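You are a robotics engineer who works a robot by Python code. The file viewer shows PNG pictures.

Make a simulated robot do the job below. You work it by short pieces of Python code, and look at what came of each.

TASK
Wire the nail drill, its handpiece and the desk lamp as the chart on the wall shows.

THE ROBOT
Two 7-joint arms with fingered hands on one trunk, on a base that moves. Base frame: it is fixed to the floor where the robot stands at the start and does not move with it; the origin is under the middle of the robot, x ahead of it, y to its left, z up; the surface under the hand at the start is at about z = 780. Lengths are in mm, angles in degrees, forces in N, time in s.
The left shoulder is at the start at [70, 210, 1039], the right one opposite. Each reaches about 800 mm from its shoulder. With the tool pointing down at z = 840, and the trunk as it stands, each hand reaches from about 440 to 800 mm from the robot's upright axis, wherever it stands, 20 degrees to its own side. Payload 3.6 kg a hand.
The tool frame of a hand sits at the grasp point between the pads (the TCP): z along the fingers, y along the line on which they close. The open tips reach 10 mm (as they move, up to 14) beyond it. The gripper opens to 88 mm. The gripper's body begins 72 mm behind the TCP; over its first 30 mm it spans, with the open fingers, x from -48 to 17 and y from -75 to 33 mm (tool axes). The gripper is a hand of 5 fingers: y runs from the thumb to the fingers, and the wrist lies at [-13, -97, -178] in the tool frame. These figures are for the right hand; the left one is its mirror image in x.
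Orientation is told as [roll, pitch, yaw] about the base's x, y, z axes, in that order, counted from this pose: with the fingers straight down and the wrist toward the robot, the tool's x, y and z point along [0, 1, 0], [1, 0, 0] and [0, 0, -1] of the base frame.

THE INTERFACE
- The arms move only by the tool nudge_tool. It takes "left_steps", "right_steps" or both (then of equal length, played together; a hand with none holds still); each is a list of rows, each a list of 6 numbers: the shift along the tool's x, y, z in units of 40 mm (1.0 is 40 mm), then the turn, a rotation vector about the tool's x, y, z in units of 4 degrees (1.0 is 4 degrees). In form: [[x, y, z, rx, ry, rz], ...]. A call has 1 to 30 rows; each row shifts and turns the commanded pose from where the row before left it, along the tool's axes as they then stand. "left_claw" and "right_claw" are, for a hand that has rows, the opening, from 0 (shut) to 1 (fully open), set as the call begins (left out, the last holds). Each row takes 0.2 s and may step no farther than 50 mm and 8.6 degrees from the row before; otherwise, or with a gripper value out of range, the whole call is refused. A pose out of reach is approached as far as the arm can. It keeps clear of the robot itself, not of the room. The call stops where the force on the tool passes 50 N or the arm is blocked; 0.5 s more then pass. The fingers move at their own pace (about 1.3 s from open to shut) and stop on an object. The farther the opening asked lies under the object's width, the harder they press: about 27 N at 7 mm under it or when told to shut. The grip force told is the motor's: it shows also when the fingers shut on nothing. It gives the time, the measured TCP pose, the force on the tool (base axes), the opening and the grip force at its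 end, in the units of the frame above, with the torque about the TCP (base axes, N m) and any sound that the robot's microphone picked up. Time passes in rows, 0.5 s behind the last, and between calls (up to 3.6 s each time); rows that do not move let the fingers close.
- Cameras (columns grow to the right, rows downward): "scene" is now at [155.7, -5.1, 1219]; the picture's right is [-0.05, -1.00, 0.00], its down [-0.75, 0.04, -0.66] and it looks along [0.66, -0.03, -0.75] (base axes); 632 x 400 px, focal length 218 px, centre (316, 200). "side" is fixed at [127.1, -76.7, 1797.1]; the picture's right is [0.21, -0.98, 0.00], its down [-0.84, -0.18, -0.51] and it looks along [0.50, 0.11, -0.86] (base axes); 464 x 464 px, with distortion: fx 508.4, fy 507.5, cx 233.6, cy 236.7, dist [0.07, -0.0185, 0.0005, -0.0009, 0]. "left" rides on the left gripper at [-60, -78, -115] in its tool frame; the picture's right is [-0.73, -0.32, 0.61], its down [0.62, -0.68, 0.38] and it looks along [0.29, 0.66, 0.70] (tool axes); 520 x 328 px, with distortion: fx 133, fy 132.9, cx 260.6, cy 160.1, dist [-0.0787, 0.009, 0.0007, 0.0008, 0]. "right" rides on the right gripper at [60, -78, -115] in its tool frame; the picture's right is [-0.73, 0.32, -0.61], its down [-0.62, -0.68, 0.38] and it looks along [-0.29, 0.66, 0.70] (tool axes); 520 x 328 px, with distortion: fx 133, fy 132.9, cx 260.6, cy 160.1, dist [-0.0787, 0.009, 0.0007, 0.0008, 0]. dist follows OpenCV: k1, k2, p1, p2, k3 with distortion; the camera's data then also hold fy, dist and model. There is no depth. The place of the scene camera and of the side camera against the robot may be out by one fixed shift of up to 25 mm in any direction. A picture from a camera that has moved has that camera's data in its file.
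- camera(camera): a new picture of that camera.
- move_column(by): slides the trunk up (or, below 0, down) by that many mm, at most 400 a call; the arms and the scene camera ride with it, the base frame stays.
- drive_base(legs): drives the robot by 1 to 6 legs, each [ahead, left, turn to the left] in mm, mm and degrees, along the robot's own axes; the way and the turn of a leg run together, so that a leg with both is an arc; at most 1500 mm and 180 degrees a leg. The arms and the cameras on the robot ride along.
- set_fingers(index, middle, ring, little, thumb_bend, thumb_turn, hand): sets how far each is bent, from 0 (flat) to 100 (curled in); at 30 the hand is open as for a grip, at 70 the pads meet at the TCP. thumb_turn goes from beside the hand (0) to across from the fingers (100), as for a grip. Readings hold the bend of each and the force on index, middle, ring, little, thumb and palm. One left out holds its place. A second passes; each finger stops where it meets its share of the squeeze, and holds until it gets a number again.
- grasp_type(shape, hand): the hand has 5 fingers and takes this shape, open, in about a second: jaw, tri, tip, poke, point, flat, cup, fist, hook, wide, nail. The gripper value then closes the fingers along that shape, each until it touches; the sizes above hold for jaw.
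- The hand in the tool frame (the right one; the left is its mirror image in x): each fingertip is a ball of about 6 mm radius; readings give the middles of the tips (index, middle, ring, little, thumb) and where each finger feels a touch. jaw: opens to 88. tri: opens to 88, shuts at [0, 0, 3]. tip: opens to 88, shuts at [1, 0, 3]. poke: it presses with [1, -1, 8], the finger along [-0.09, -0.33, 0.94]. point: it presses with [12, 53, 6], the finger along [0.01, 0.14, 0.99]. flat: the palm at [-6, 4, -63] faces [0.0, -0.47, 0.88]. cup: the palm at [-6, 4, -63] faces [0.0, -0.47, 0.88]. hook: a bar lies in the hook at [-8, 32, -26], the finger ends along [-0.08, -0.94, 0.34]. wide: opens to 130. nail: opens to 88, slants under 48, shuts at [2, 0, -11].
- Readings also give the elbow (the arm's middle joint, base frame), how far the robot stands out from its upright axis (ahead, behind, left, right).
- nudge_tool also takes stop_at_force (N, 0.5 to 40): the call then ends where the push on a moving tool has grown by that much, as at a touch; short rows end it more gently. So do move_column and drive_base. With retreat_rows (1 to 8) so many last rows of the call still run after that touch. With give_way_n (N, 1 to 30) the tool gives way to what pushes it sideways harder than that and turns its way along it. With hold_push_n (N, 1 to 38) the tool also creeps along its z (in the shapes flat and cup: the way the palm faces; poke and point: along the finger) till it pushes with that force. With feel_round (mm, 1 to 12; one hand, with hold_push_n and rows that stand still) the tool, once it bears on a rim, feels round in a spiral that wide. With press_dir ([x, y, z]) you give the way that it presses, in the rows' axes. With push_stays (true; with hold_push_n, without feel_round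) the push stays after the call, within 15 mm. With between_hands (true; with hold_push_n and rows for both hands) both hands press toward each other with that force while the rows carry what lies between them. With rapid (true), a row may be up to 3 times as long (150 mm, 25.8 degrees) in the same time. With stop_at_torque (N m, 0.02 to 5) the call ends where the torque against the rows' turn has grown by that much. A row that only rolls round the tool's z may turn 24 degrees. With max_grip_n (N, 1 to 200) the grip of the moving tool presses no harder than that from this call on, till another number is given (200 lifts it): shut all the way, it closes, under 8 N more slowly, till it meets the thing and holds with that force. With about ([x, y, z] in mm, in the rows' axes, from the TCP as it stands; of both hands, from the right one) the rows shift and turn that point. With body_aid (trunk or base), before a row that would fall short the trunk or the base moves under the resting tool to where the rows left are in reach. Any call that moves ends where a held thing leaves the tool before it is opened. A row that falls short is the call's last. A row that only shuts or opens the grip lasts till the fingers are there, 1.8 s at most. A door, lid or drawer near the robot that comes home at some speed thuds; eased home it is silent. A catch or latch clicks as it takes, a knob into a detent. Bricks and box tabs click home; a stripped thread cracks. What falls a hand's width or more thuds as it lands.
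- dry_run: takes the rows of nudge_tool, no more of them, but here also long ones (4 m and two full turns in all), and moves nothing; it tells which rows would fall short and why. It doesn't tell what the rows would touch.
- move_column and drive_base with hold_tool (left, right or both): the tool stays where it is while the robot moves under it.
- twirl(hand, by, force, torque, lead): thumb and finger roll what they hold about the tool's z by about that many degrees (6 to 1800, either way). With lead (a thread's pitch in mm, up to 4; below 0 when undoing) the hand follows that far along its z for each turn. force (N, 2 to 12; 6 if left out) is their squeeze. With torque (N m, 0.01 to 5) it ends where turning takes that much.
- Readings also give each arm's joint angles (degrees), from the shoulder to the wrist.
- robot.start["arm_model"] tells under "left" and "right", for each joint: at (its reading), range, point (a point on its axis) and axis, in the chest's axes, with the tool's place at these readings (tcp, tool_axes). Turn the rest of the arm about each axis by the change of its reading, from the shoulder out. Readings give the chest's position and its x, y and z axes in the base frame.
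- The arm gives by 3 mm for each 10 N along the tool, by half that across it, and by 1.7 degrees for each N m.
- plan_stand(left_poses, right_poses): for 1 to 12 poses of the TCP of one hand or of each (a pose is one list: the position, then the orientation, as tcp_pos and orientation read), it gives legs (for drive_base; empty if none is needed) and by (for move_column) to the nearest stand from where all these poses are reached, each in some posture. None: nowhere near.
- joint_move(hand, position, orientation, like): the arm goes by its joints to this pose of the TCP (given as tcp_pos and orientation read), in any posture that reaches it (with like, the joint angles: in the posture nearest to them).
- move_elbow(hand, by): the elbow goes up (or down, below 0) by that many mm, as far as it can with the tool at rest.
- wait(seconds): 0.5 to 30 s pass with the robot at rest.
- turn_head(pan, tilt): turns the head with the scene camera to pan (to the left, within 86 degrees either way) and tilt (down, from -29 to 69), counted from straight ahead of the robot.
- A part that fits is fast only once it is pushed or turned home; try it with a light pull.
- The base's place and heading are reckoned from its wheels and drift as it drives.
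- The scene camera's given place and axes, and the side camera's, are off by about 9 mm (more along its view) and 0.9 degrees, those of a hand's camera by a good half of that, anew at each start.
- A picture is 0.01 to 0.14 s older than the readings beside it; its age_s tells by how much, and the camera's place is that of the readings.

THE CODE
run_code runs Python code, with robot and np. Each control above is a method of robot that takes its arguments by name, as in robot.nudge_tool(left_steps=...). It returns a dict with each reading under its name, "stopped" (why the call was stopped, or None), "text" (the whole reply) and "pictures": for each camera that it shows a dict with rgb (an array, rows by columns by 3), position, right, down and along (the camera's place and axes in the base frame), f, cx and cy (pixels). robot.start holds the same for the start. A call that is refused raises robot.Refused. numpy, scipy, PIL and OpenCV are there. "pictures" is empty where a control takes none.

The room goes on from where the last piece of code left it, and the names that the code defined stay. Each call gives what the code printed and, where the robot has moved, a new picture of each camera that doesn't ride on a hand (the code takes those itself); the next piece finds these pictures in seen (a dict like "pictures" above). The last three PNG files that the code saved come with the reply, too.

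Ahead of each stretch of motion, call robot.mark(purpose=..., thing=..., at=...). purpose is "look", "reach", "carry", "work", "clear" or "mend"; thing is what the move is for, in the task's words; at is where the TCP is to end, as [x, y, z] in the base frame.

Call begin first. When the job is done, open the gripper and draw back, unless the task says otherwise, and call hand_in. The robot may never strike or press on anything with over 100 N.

Request:
begin()

```text
The code runs in /workdir/runs/start0.
time: 0.0
left_tcp_pos: [529.2, 209.1, 1140.4]
left_orientation: [0.0, 0.0, 0.1]
left_contact_force: [0.5, 0.5, 0.4]
left_ft_torque: [0.0, 0.0, 0.01]
left_opening: 87.4
left_gripper_force: 0.0
left_shape: jaw
left_bend: [30.0, 30.0, 30.0, 30.0, 30.0, 97.0]
left_finger forces: [0.0, 0.1, 0.1, 0.0, 0.1, 0.0]
left_fingertips: [[-5.9, 48.3, 1.5], [9.5, 50.1, 2.5], [23.1, 50.3, 0.3], [35.6, 47.8, -16.5], [0.2, -49.6, 0.8]]
left_joint angles: [-22.0, 143.2, 44.9, 92.6, 115.5, -65.8, 40.5]
left_elbow: [185.1, 375.9, 1274.1]
right_tcp_pos: [507.4, -223.2, 1149.1]
right_orientation: [0.1, 0.2, 0.0]
right_contact_force: [-0.6, -1.1, -1.0]
right_ft_torque: [0.01, -0.02, -0.01]
right_opening: 87.4
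right_gripper_force: 0.0
right_shape: jaw
right_bend: [30.0, 30.0, 30.0, 30.0, 30.0, 97.0]
right_finger forces: [0.0, 0.1, 0.0, 0.0, 0.1, 0.1]
right_fingertips: [[5.5, 49.1, 2.2], [-8.7, 50.9, 3.6], [-21.8, 49.6, -0.3], [-35.3, 48.1, -16.0], [0.0, -49.7, 1.1]]
right_joint angles: [-14.9, 142.6, 38.5, 95.7, -60.2, 64.5, -142.2]
right_elbow: [156.1, -381.7, 1277.7]
trunk travel left (down, up): [-575.0, 365.0]
robot x, y, heading: [-1.0, 0.0, 0.0]
stands out: [593.0, 267.0, 457.0, 461.0]
chest position: [2.2, -0.1, 1039.9]
chest axes: [[1.0, 0.0, -0.0023], [0.0, 1.0, 0.0], [0.0023, 0.0, 1.0]]
head pan, tilt: [-2.8, 48.7]
at 0 s; pictures: scene, side
```

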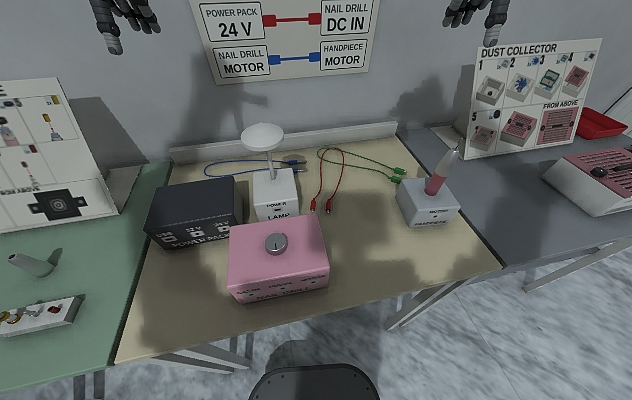

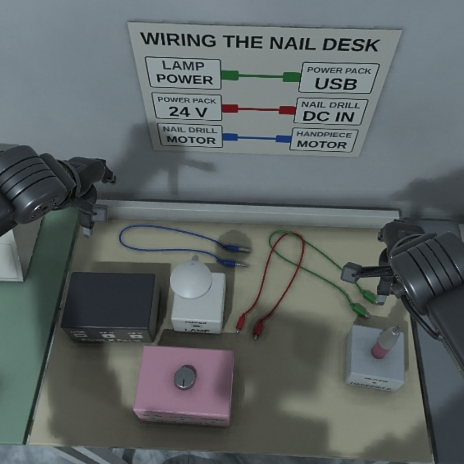

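```python
import numpy as np, cv2
from PIL import Image
print(robot.start.keys())
for k,p in robot.start['pictures'].items():
    print(k,{a:(b if a!='rgb' else b.shape) for a,b in p.items()})
print(robot.start['arm_model'])
def up(p,box,s,name):
    im=Image.fromarray(p['rgb']).crop(box)
    im=im.resize((im.width*s,im.height*s),Image.LANCZOS); im.save(name)
P0=robot.start['pictures']
up(P0['scene'],(130,100,480,320),4,'a.png')
up(P0['side'],(40,200,440,440),4,'b.png')
```

```text
dict_keys(['stopped', 'text', 'time', 'left_tcp_pos', 'left_orientation', 'left_contact_force', 'left_ft_torque', 'left_opening', 'left_gripper_force', 'left_shape', 'left_bend', 'left_finger forces', 'left_fingertips', 'left_joint angles', 'left_elbow', 'right_tcp_pos', 'right_orientation', 'right_contact_force', 'right_ft_torque', 'right_opening', 'right_gripper_force', 'right_shape', 'right_bend', 'right_finger forces', 'right_fingertips', 'right_joint angles', 'right_elbow', 'trunk travel left (down, up)', 'robot x, y, heading', 'stands out', 'chest position', 'chest axes', 'head pan, tilt', 'pictures', 'arm_model'])
scene {'position': array([ 155.7,   -5.1, 1219. ]), 'right': array([-4.920e-02, -9.988e-01,  1.000e-04]), 'down': array([-0.7516,  0.0369, -0.6585]), 'along': array([ 0.6577, -0.0324, -0.7526]), 'f': 217.8, 'cx': 316.0, 'cy': 200.0, 'age_s': 0.027, 'rgb': (400, 632, 3)}
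right {'position': array([ 428.1, -164.1, 1264.3]), 'right': array([ 0.3229, -0.7269,  0.6061]), 'down': array([-0.6826, -0.6225, -0.3829]), 'along': array([ 0.6556, -0.29  , -0.6971]), 'f': 133.0, 'cx': 260.6, 'cy': 160.1, 'fy': 132.9, 'dist': array([-0.0787,  0.009 ,  0.0007,  0.0008,  0.    ]), 'model': 'radial', 'age_s': 0.019, 'rgb': (328, 520, 3)}
left {'position': array([ 451.5,  149.4, 1254.9]), 'right': array([-0.3215, -0.7267, -0.6071]), 'down': array([-0.6815,  0.6227, -0.3845]), 'along': array([ 0.6574,  0.2901, -0.6954]), 'f': 133.0, 'cx': 260.6, 'cy': 160.1, 'fy': 132.9, 'dist': array([-0.0787,  0.009 ,  0.0007,  0.0008,  0.    ]), 'model': 'radial', 'age_s': 0.032, 'rgb': (328, 520, 3)}
side {'position': array([ 127.1,  -76.7, 1797.1]), 'right': array([ 0.2116, -0.9774,  0.    ]), 'down': array([-0.8422, -0.1823, -0.5074]), 'along': array([ 0.4959,  0.1073, -0.8617]), 'f': 508.4, 'cx': 233.6, 'cy': 236.7, 'fy': 507.5, 'dist': array([ 0.07  , -0.0185,  0.0005, -0.0009,  0.    ]), 'model': 'radial', 'age_s': 0.024, 'rgb': (464, 464, 3)}
{'left': {'at': [-22.03, 143.18, 44.88, 92.61, 115.47, -65.85, 40.47], 'range': [[-66.0, 170.0], [-23.0, 147.0], [-147.0, 147.0], [2.0, 144.0], [-164.0, 164.0], [-81.0, 81.0], [-172.0, 172.0]], 'point': [[67.7, 142.4, 0.3], [67.7, 210.3, 0.3], [95.1, 265.5, 68.6], [183.0, 377.7, 231.9], [267.4, 339.3, 262.4], [425.9, 222.1, 281.1], [459.2, 222.1, 237.3]], 'axis': [[0.0, -1.0, 0.0], [0.9279, 0.0, -0.3729], [-0.2986, -0.5993, -0.7428], [0.4964, 0.5673, -0.6572], [-0.8007, 0.5916, -0.0941], [-0.5162, -0.7611, -0.3926], [-0.6049, -0.0005, 0.7963]], 'slides': [False, False, False, False, False, False, False], 'tcp': [523.5, 209.6, 103.6], 'tool_axes': [[-0.0008, 1.0, 0.0], [1.0, 0.0008, 0.0039], [0.0039, 0.0, -1.0]]}, 'right': {'at':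 [-14.88, 142.64, 38.55, 95.73, -60.16, 64.55, -142.2], 'range': [[-66.0, 170.0], [-23.0, 147.0], [-147.0, 147.0], [2.0, 144.0], [-164.0, 164.0], [-81.0, 81.0], [-172.0, 172.0]], 'point': [[67.7, -142.3, 0.3], [67.7, -210.2, 0.3], [86.3, -266.1, 71.0], [154.5, -382.0, 240.9], [240.1, -346.6, 272.0], [404.1, -237.0, 289.6], [437.3, -237.0, 245.8]], 'axis': [[0.0, -1.0, 0.0], [-0.9671, 0.0, 0.2546], [0.2023, -0.6069, 0.7686], [-0.4818, 0.6216, 0.6176], [0.8281, 0.5534, 0.0891], [-0.4882, 0.7902, -0.3705], [0.6046, 0.0, -0.7965]], 'slides': [False, False, False, False, False, False, False], 'tcp': [501.6, -224.4, 112.2], 'tool_axes': [[0.0001, 1.0, 0.0001], [1.0, -0.0001, 0.0035], [0.0035, 0.0001, -1.0]]}}
at 0 s; pictures: a.png, b.png
```

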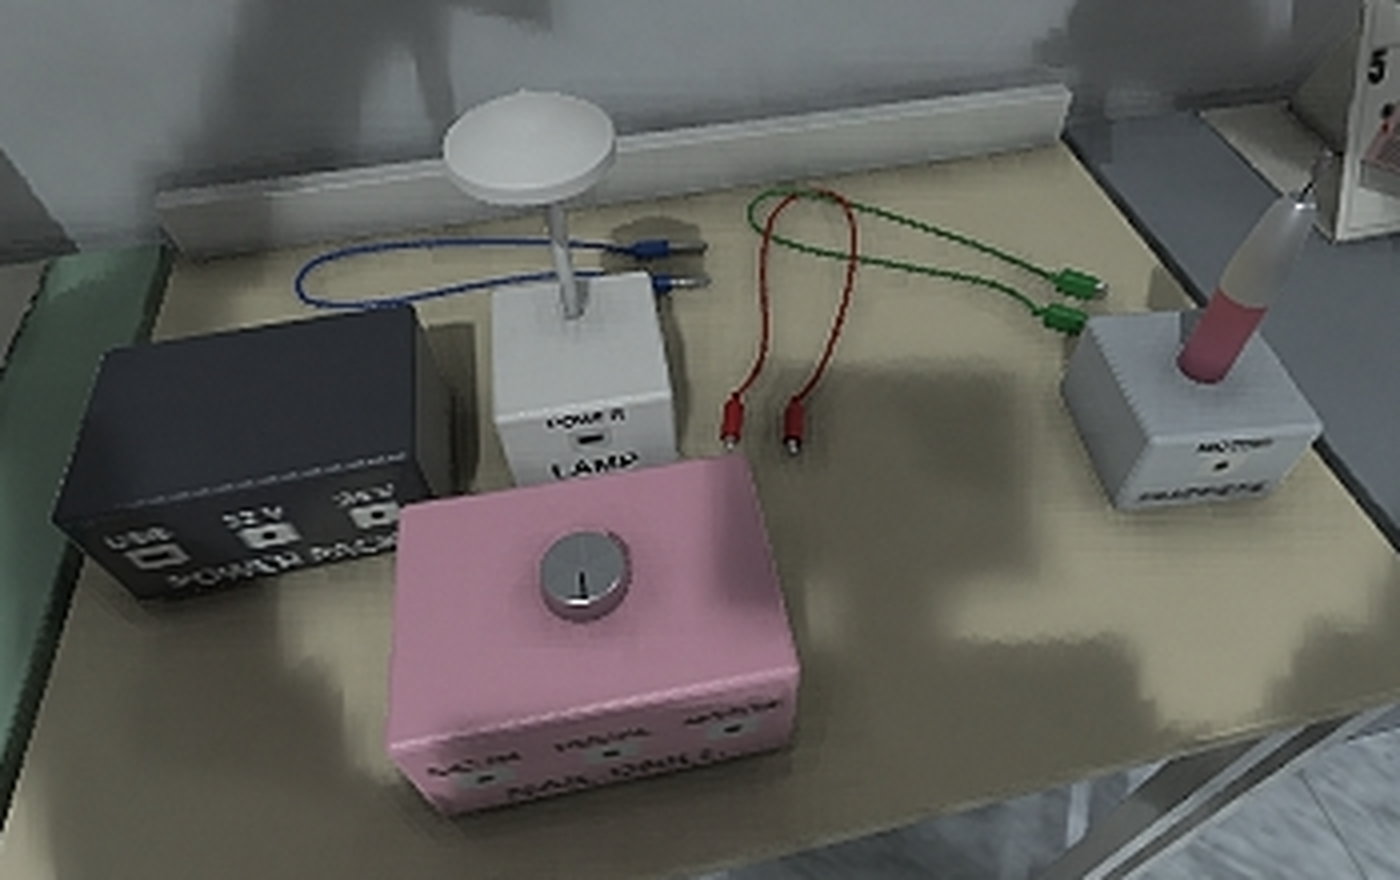

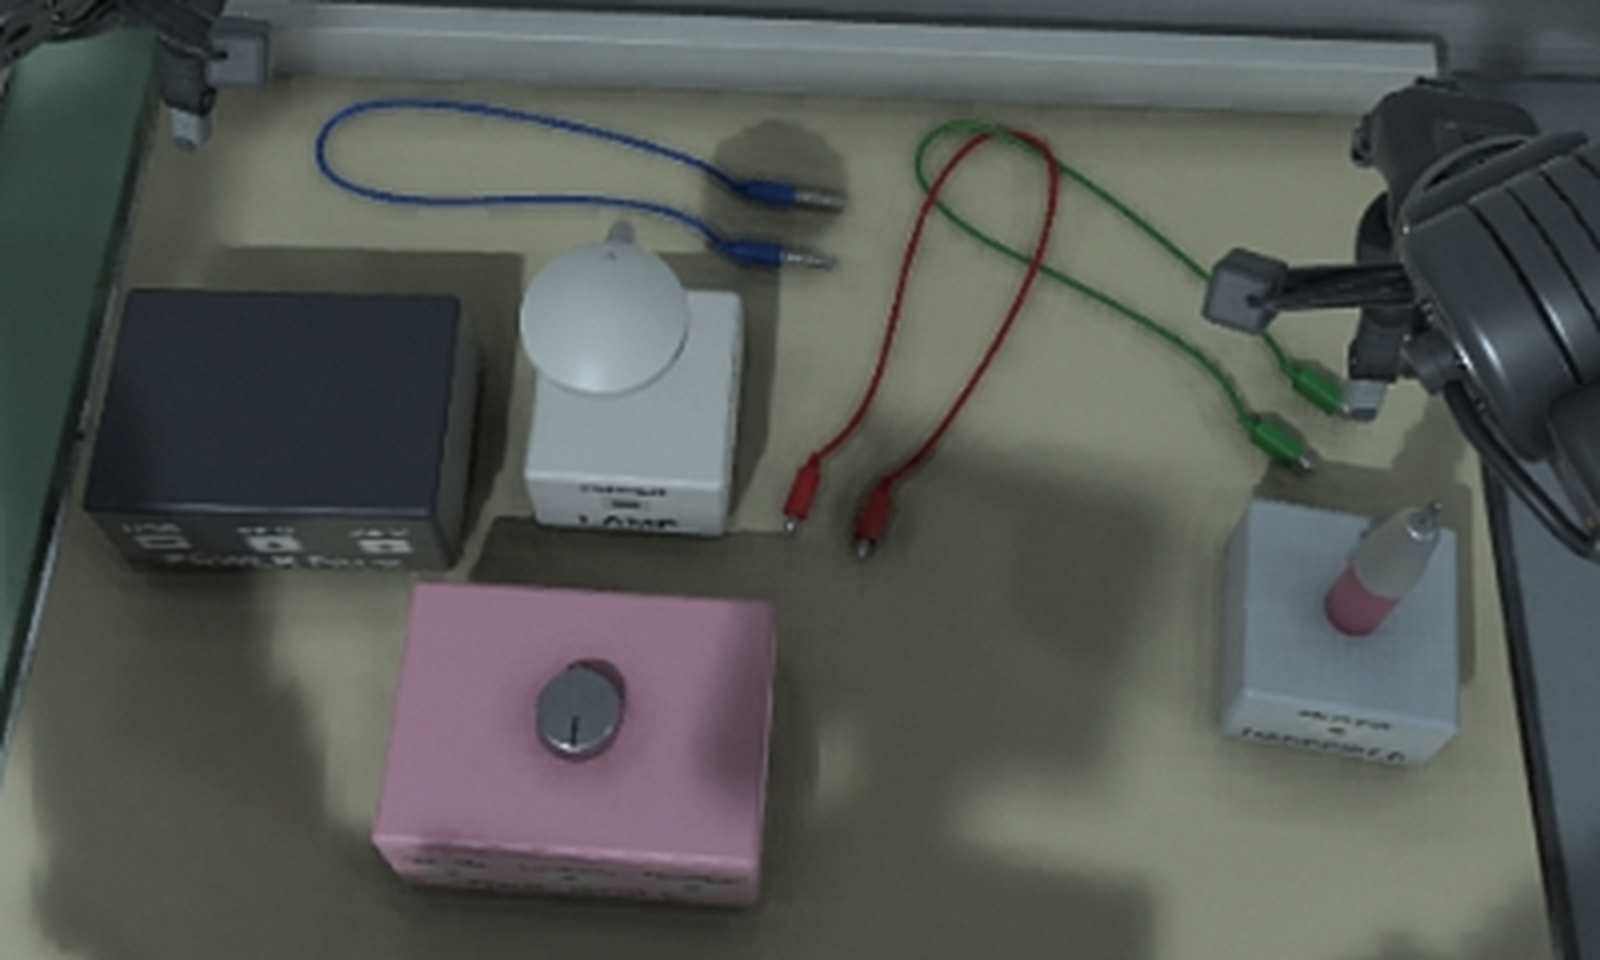

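```python
up(P0['left'],(0,0,520,328),3,'a.png')
up(P0['right'],(0,0,520,328),3,'b.png')
up(P0['side'],(110,10,420,170),4,'c.png')
```

```text
at 0 s; pictures: a.png, b.png, c.png
```

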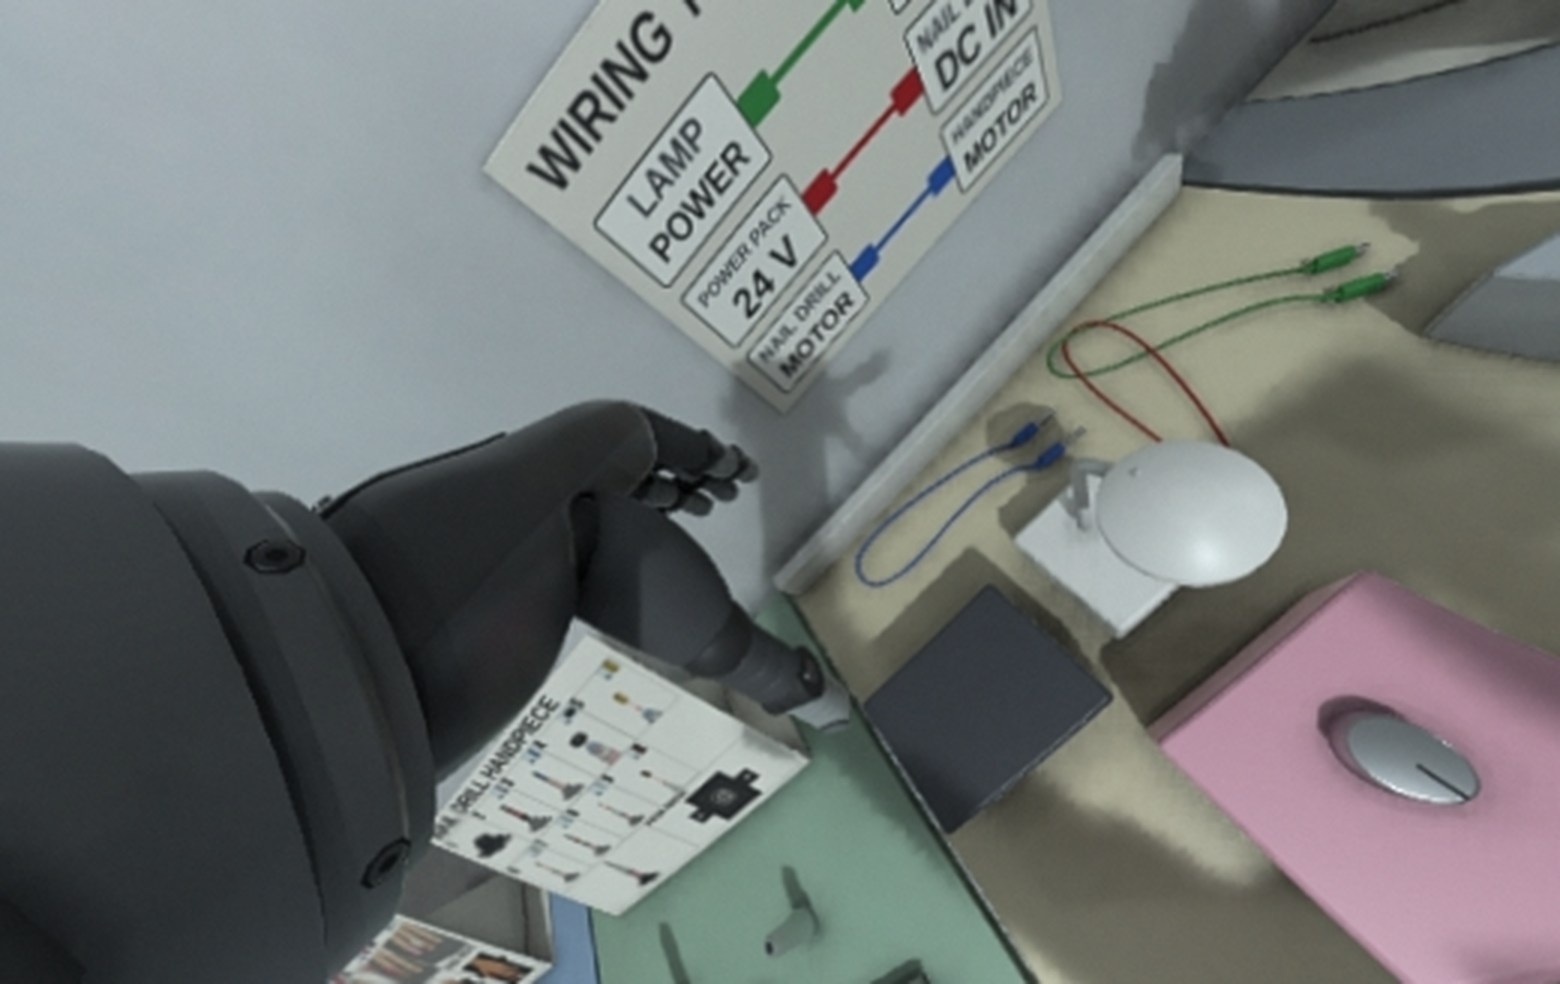

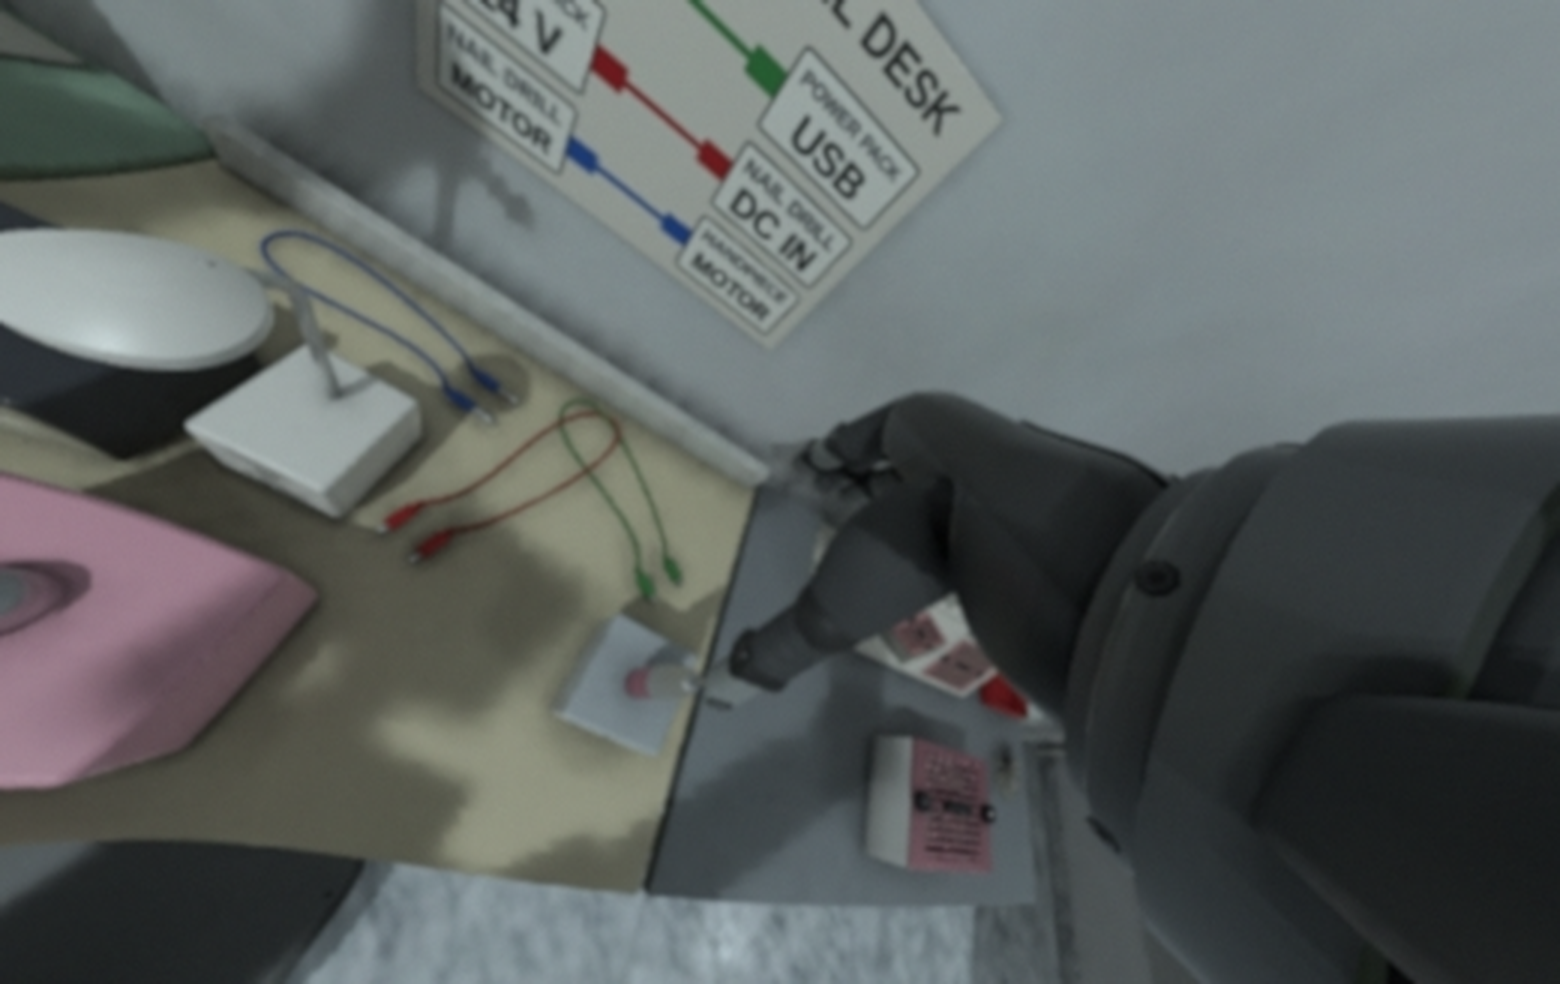

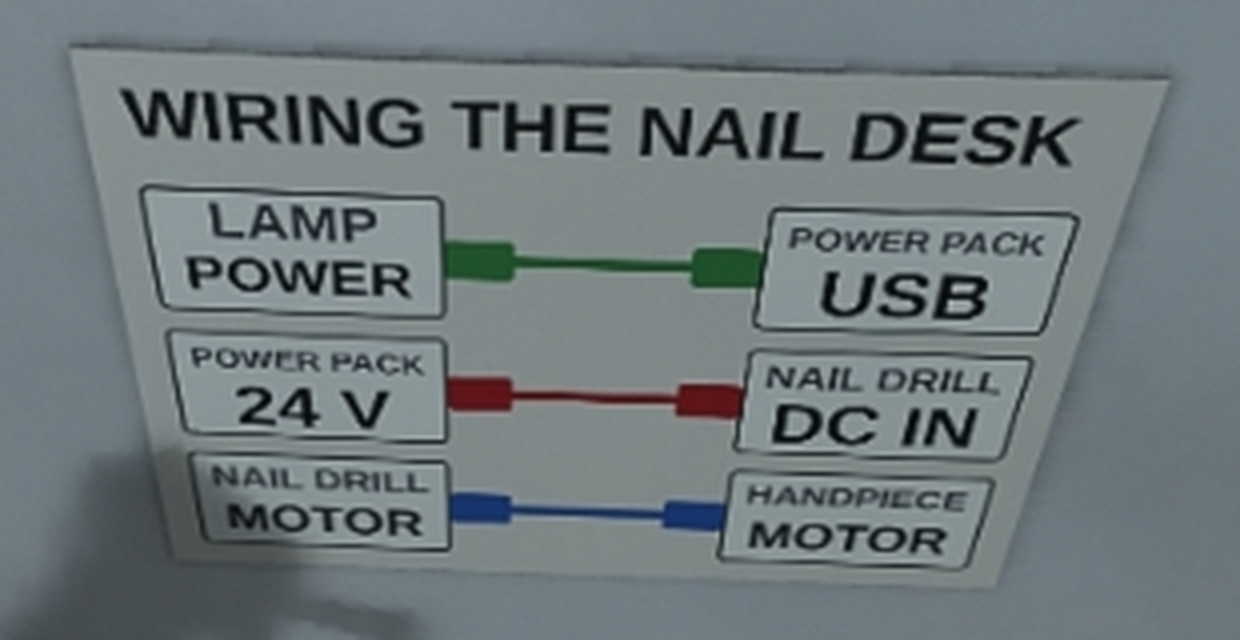

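```python
from scipy.spatial.transform import Rotation as Rot
from scipy.optimize import least_squares
from PIL import ImageDraw
import time
def cam(name,n=1):
    acc=None
    for i in range(n):
        r=robot.camera(camera=name); p=r['pictures'][name]
        acc=p['rgb'].astype(float) if acc is None else acc+p['rgb']
    p=dict(p); p['rgbf']=acc/n; p['rgb']=np.clip(acc/n+0.5,0,255).astype(np.uint8); p['r']={k:v for k,v in r.items() if k not in('pictures','text')}
    p['name']=name
    return p
def Kd(p):
    return np.array([[p['f'],0,p['cx']],[0,p.get('fy',p['f']),p['cy']],[0,0,1.]]), np.array(p.get('dist',np.zeros(5)),float)
def Rc(p):
    R=np.array([p['right'],p['down'],p['along']],float).T
    u,s,vt=np.linalg.svd(R); return u@vt
def proj(p,X):
    X=np.atleast_2d(np.array(X,float)); K,d=Kd(p)
    Xc=(X-p['position'])@Rc(p)
    x=Xc[:,0]/Xc[:,2]; y=Xc[:,1]/Xc[:,2]; r2=x*x+y*y
    f=1+d[0]*r2+d[1]*r2*r2+d[4]*r2**3
    xd=x*f+2*d[2]*x*y+d[3]*(r2+2*x*x); yd=y*f+d[2]*(r2+2*y*y)+2*d[3]*x*y
    return np.c_[K[0,0]*xd+K[0,2],K[1,1]*yd+K[1,2]]
def ray(p,uv):
    K,d=Kd(p); xd=(uv[0]-K[0,2])/K[0,0]; yd=(uv[1]-K[1,2])/K[1,1]
    def f(v):
        x,y=v; r2=x*x+y*y; g=1+d[0]*r2+d[1]*r2*r2+d[4]*r2**3
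        return [x*g+2*d[2]*x*y+d[3]*(r2+2*x*x)-xd, y*g+d[2]*(r2+2*y*y)+2*d[3]*x*y-yd]
    x,y=least_squares(f,[xd,yd]).x
    v=Rc(p)@np.array([x,y,1.]); return v/np.linalg.norm(v)
def onz(p,uv,z):
    v=ray(p,uv); return p['position']+v*(z-p['position'][2])/v[2]
def tri(obs):
    A=np.zeros((3,3)); b=np.zeros(3)
    for p,uv in obs:
        v=ray(p,uv); M=np.eye(3)-np.outer(v,v); A+=M; b+=M@p['position']
    X=np.linalg.solve(A,b)
    s=least_squares(lambda X:np.concatenate([proj(p,X)[0]-uv for p,uv in obs]),X)
    return s.x,s.fun
def zoom(p,box,s,name,grid=10,gain=1.0,marks=None,gamma=1.0):
    a=p.get('rgbf',p['rgb']).astype(float)
    a=255*np.clip(a*gain/255,0,1)**gamma
    x0,y0,x1,y1=box
    M=np.array([[s,0,(0.5-x0)*s-0.5],[0,s,(0.5-y0)*s-0.5]])
    o=cv2.warpAffine(a.astype(np.float32),M,((x1-x0)*s,(y1-y0)*s),flags=cv2.INTER_CUBIC)
    im=Image.fromarray(np.clip(o,0,255).astype(np.uint8)); d=ImageDraw.Draw(im)
    if grid:
        for x in range((x0+grid-1)//grid*grid,x1,grid):
            X=(x-x0+0.5)*s; d.line([(X,0),(X,8)],fill=(255,255,0)); d.text((X+2,8),str(x),fill=(255,255,0))
            for y in range((y0+grid-1)//grid*grid,y1,grid):
                Y=(y-y0+0.5)*s; d.line([(X-2,Y),(X+2,Y)],fill=(255,255,0)); d.line([(X,Y-2),(X,Y+2)],fill=(255,255,0))
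        for y in range((y0+grid-1)//grid*grid,y1,grid):
            Y=(y-y0+0.5)*s; d.line([(0,Y),(8,Y)],fill=(255,255,0)); d.text((10,Y-5),str(y),fill=(255,255,0))
    if marks is not None:
        for m in marks:
            X=(m[0]-x0+0.5)*s; Y=(m[1]-y0+0.5)*s
            d.ellipse([X-3,Y-3,X+3,Y+3],outline=(0,255,255))
    if name: im.save(name)
    return im
t=time.time()
S0=cam('scene',8); D0=cam('side',8); L0=cam('left',6); R0=cam('right',6)
print(time.time()-t, R0['r']['time'])
zoom(S0,(135,160,345,310),8,'a.png')
zoom(D0,(50,250,270,435),7,'b.png')
zoom(S0,(280,125,480,245),8,'c.png')
```

```text
Traceback (most recent call last):
  File "code3", line 64, in <module>
    print(time.time()-t, R0['r']['time'])
                         ~~~~~~~^^^^^^^^
KeyError: 'time'
at 0 s; pictures: none, as the robot has not moved
```

```python
print(R0['r'].keys(), time.time()-t)
zoom(S0,(135,160,345,310),8,'a.png')
zoom(D0,(50,250,270,435),7,'b.png')
zoom(S0,(280,125,480,245),8,'c.png')
```

```text
dict_keys(['stopped', 'taken']) 20.69761896133423
at 0 s; pictures: a.png, b.png, c.png
```

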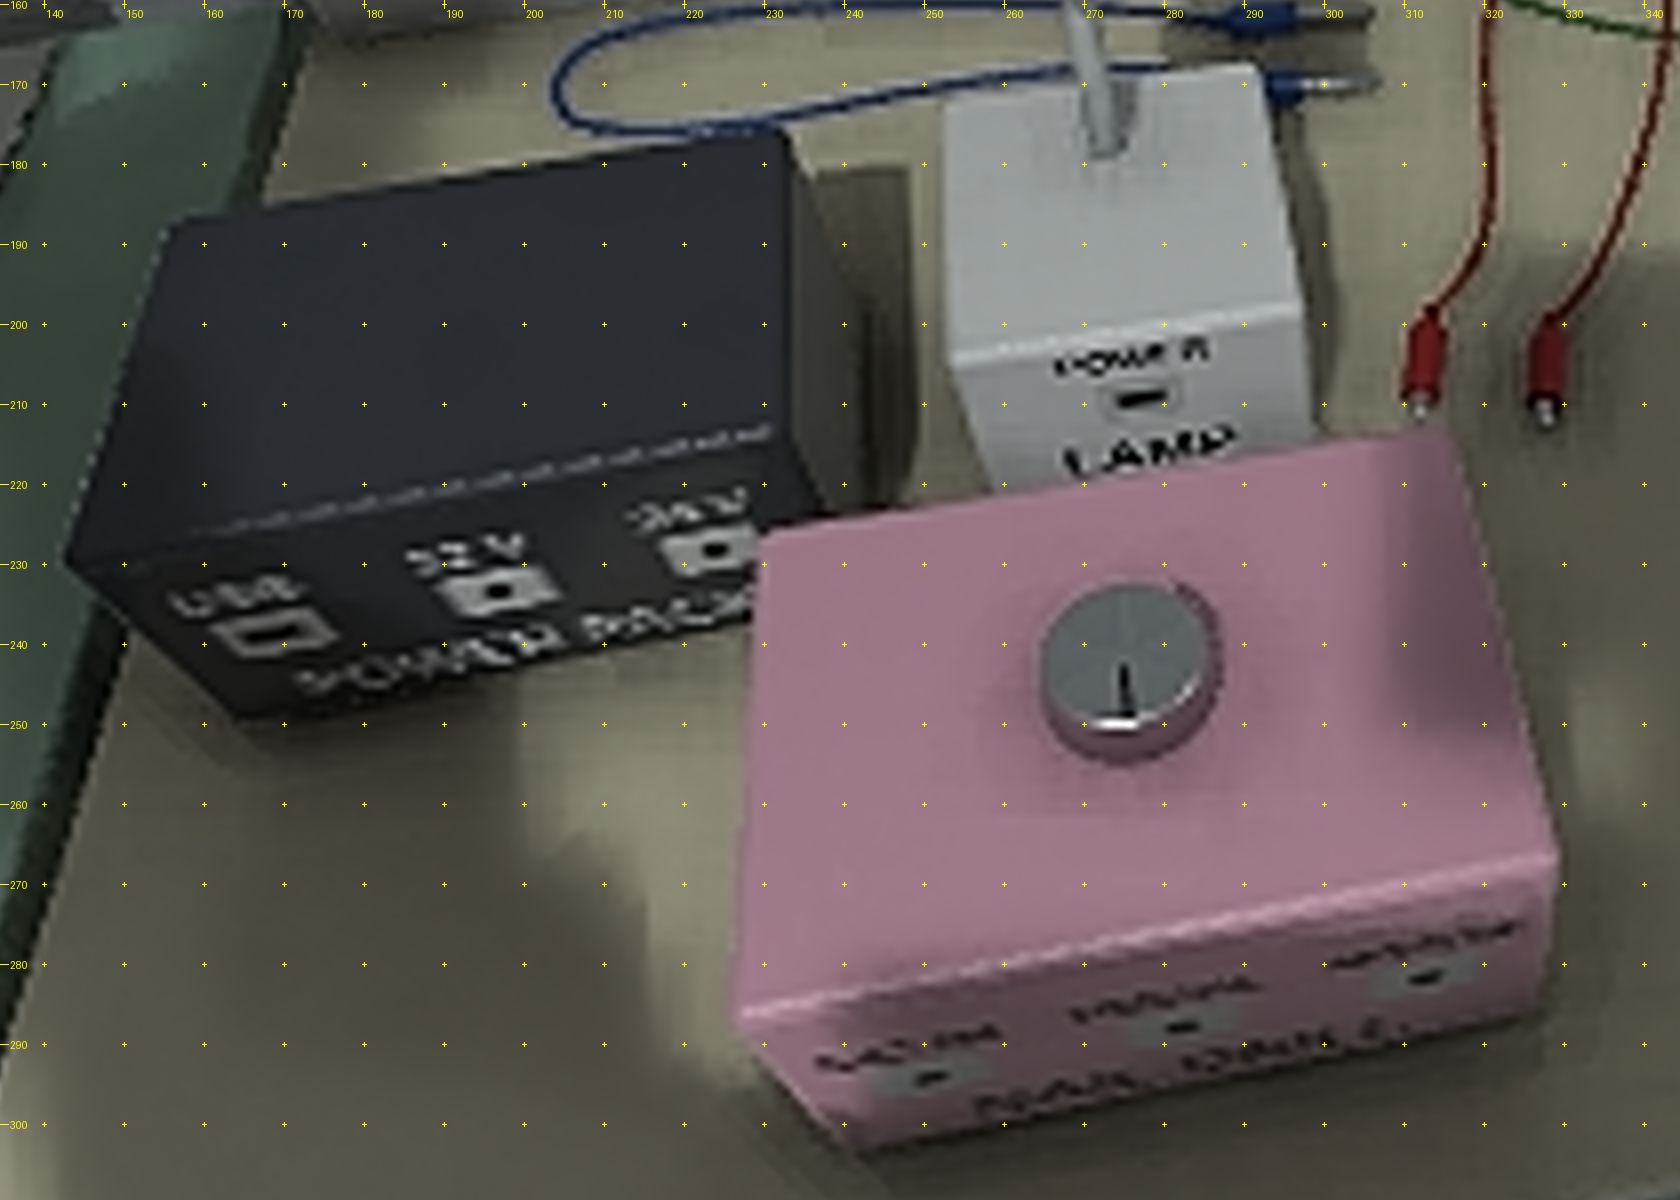

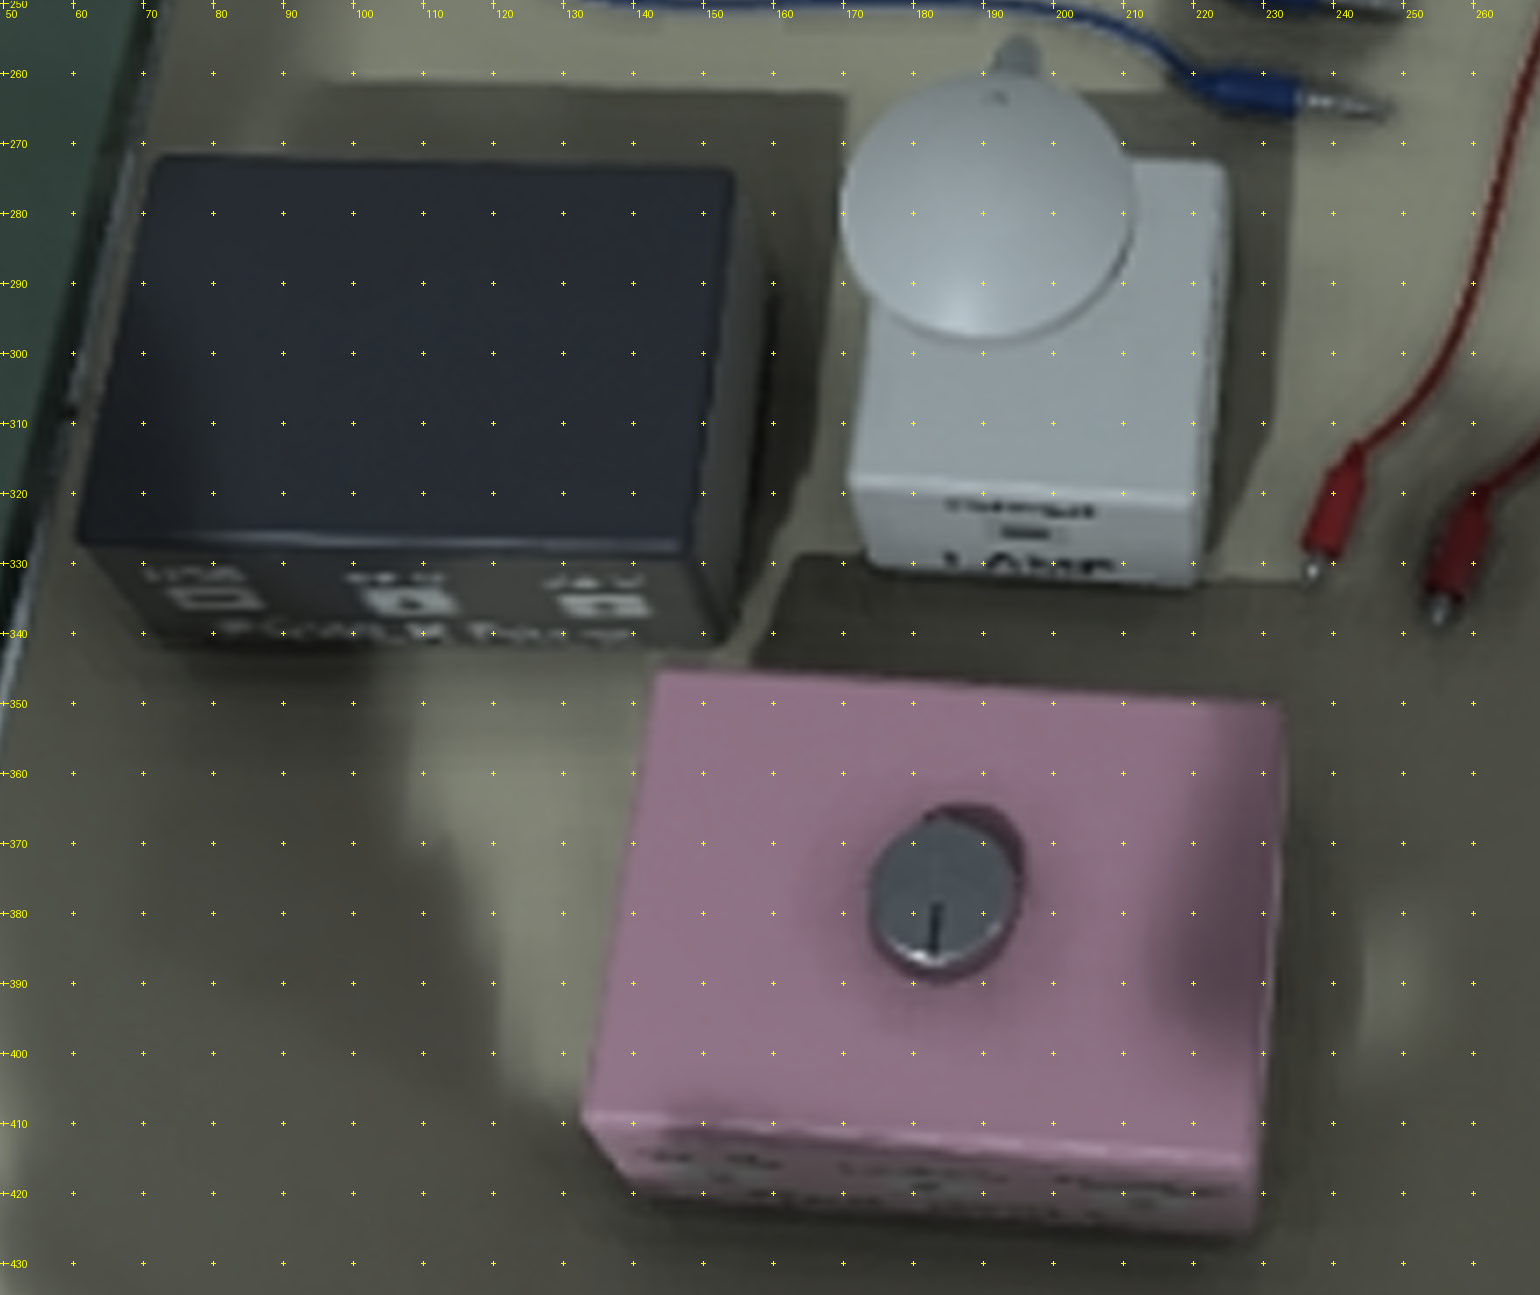

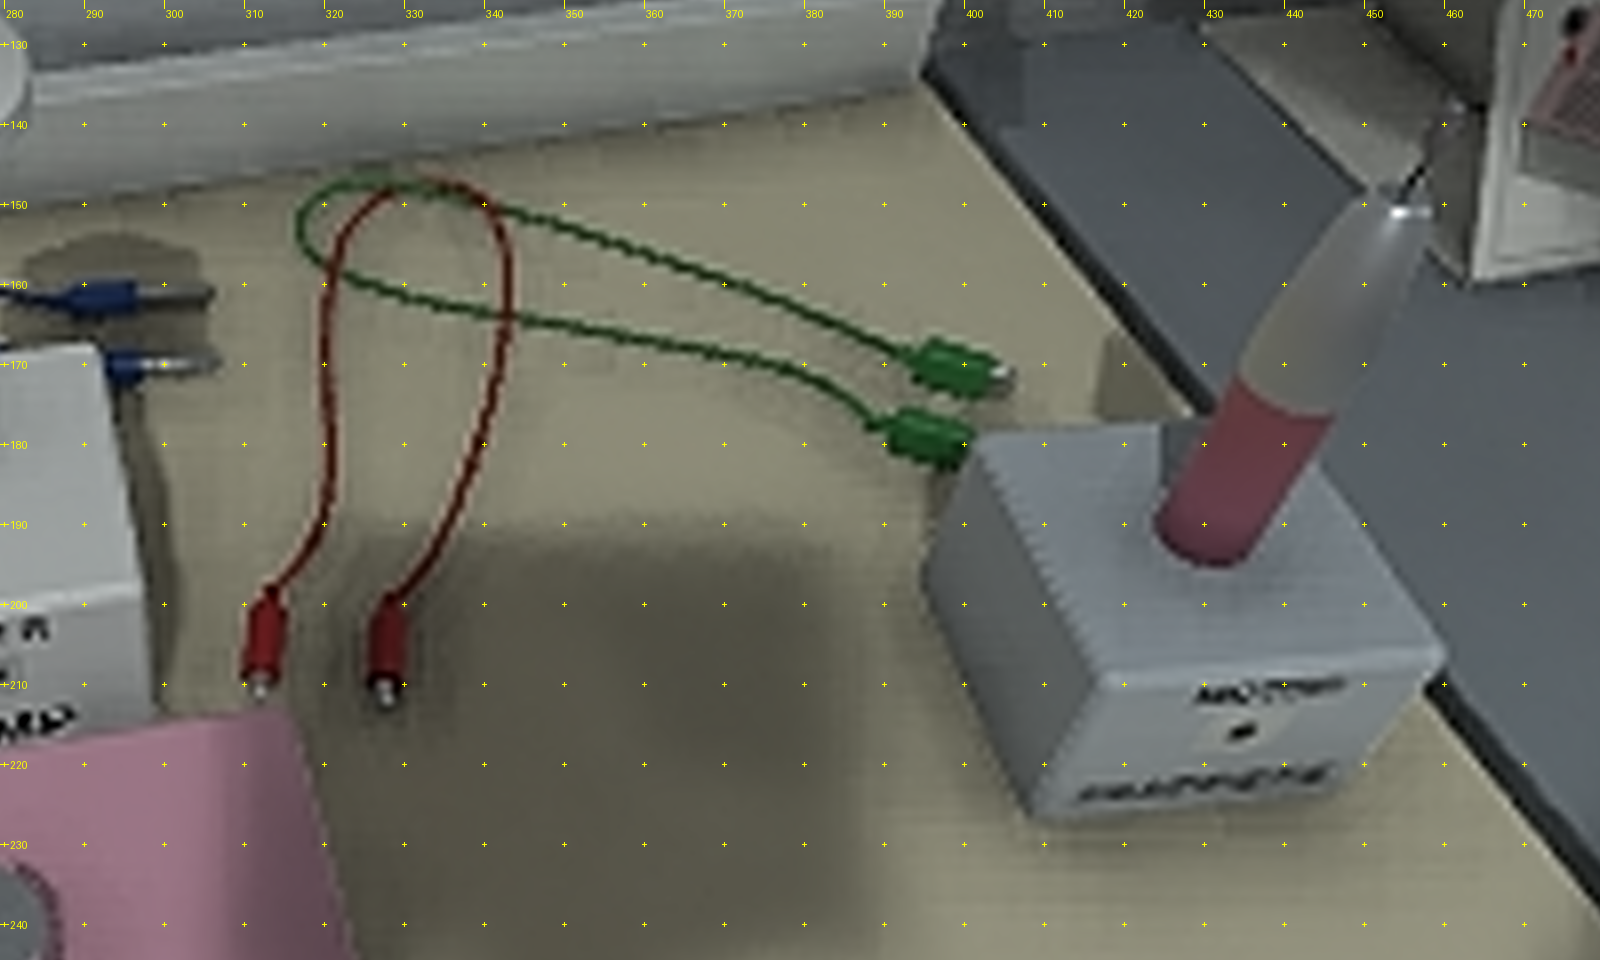

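```python
zoom(D0,(215,220,425,400),7,'a.png')
zoom(L0,(270,70,520,300),6,'b.png')
zoom(R0,(0,60,260,280),6,'c.png')
```

```text
at 0 s; pictures: a.png, b.png, c.png
```

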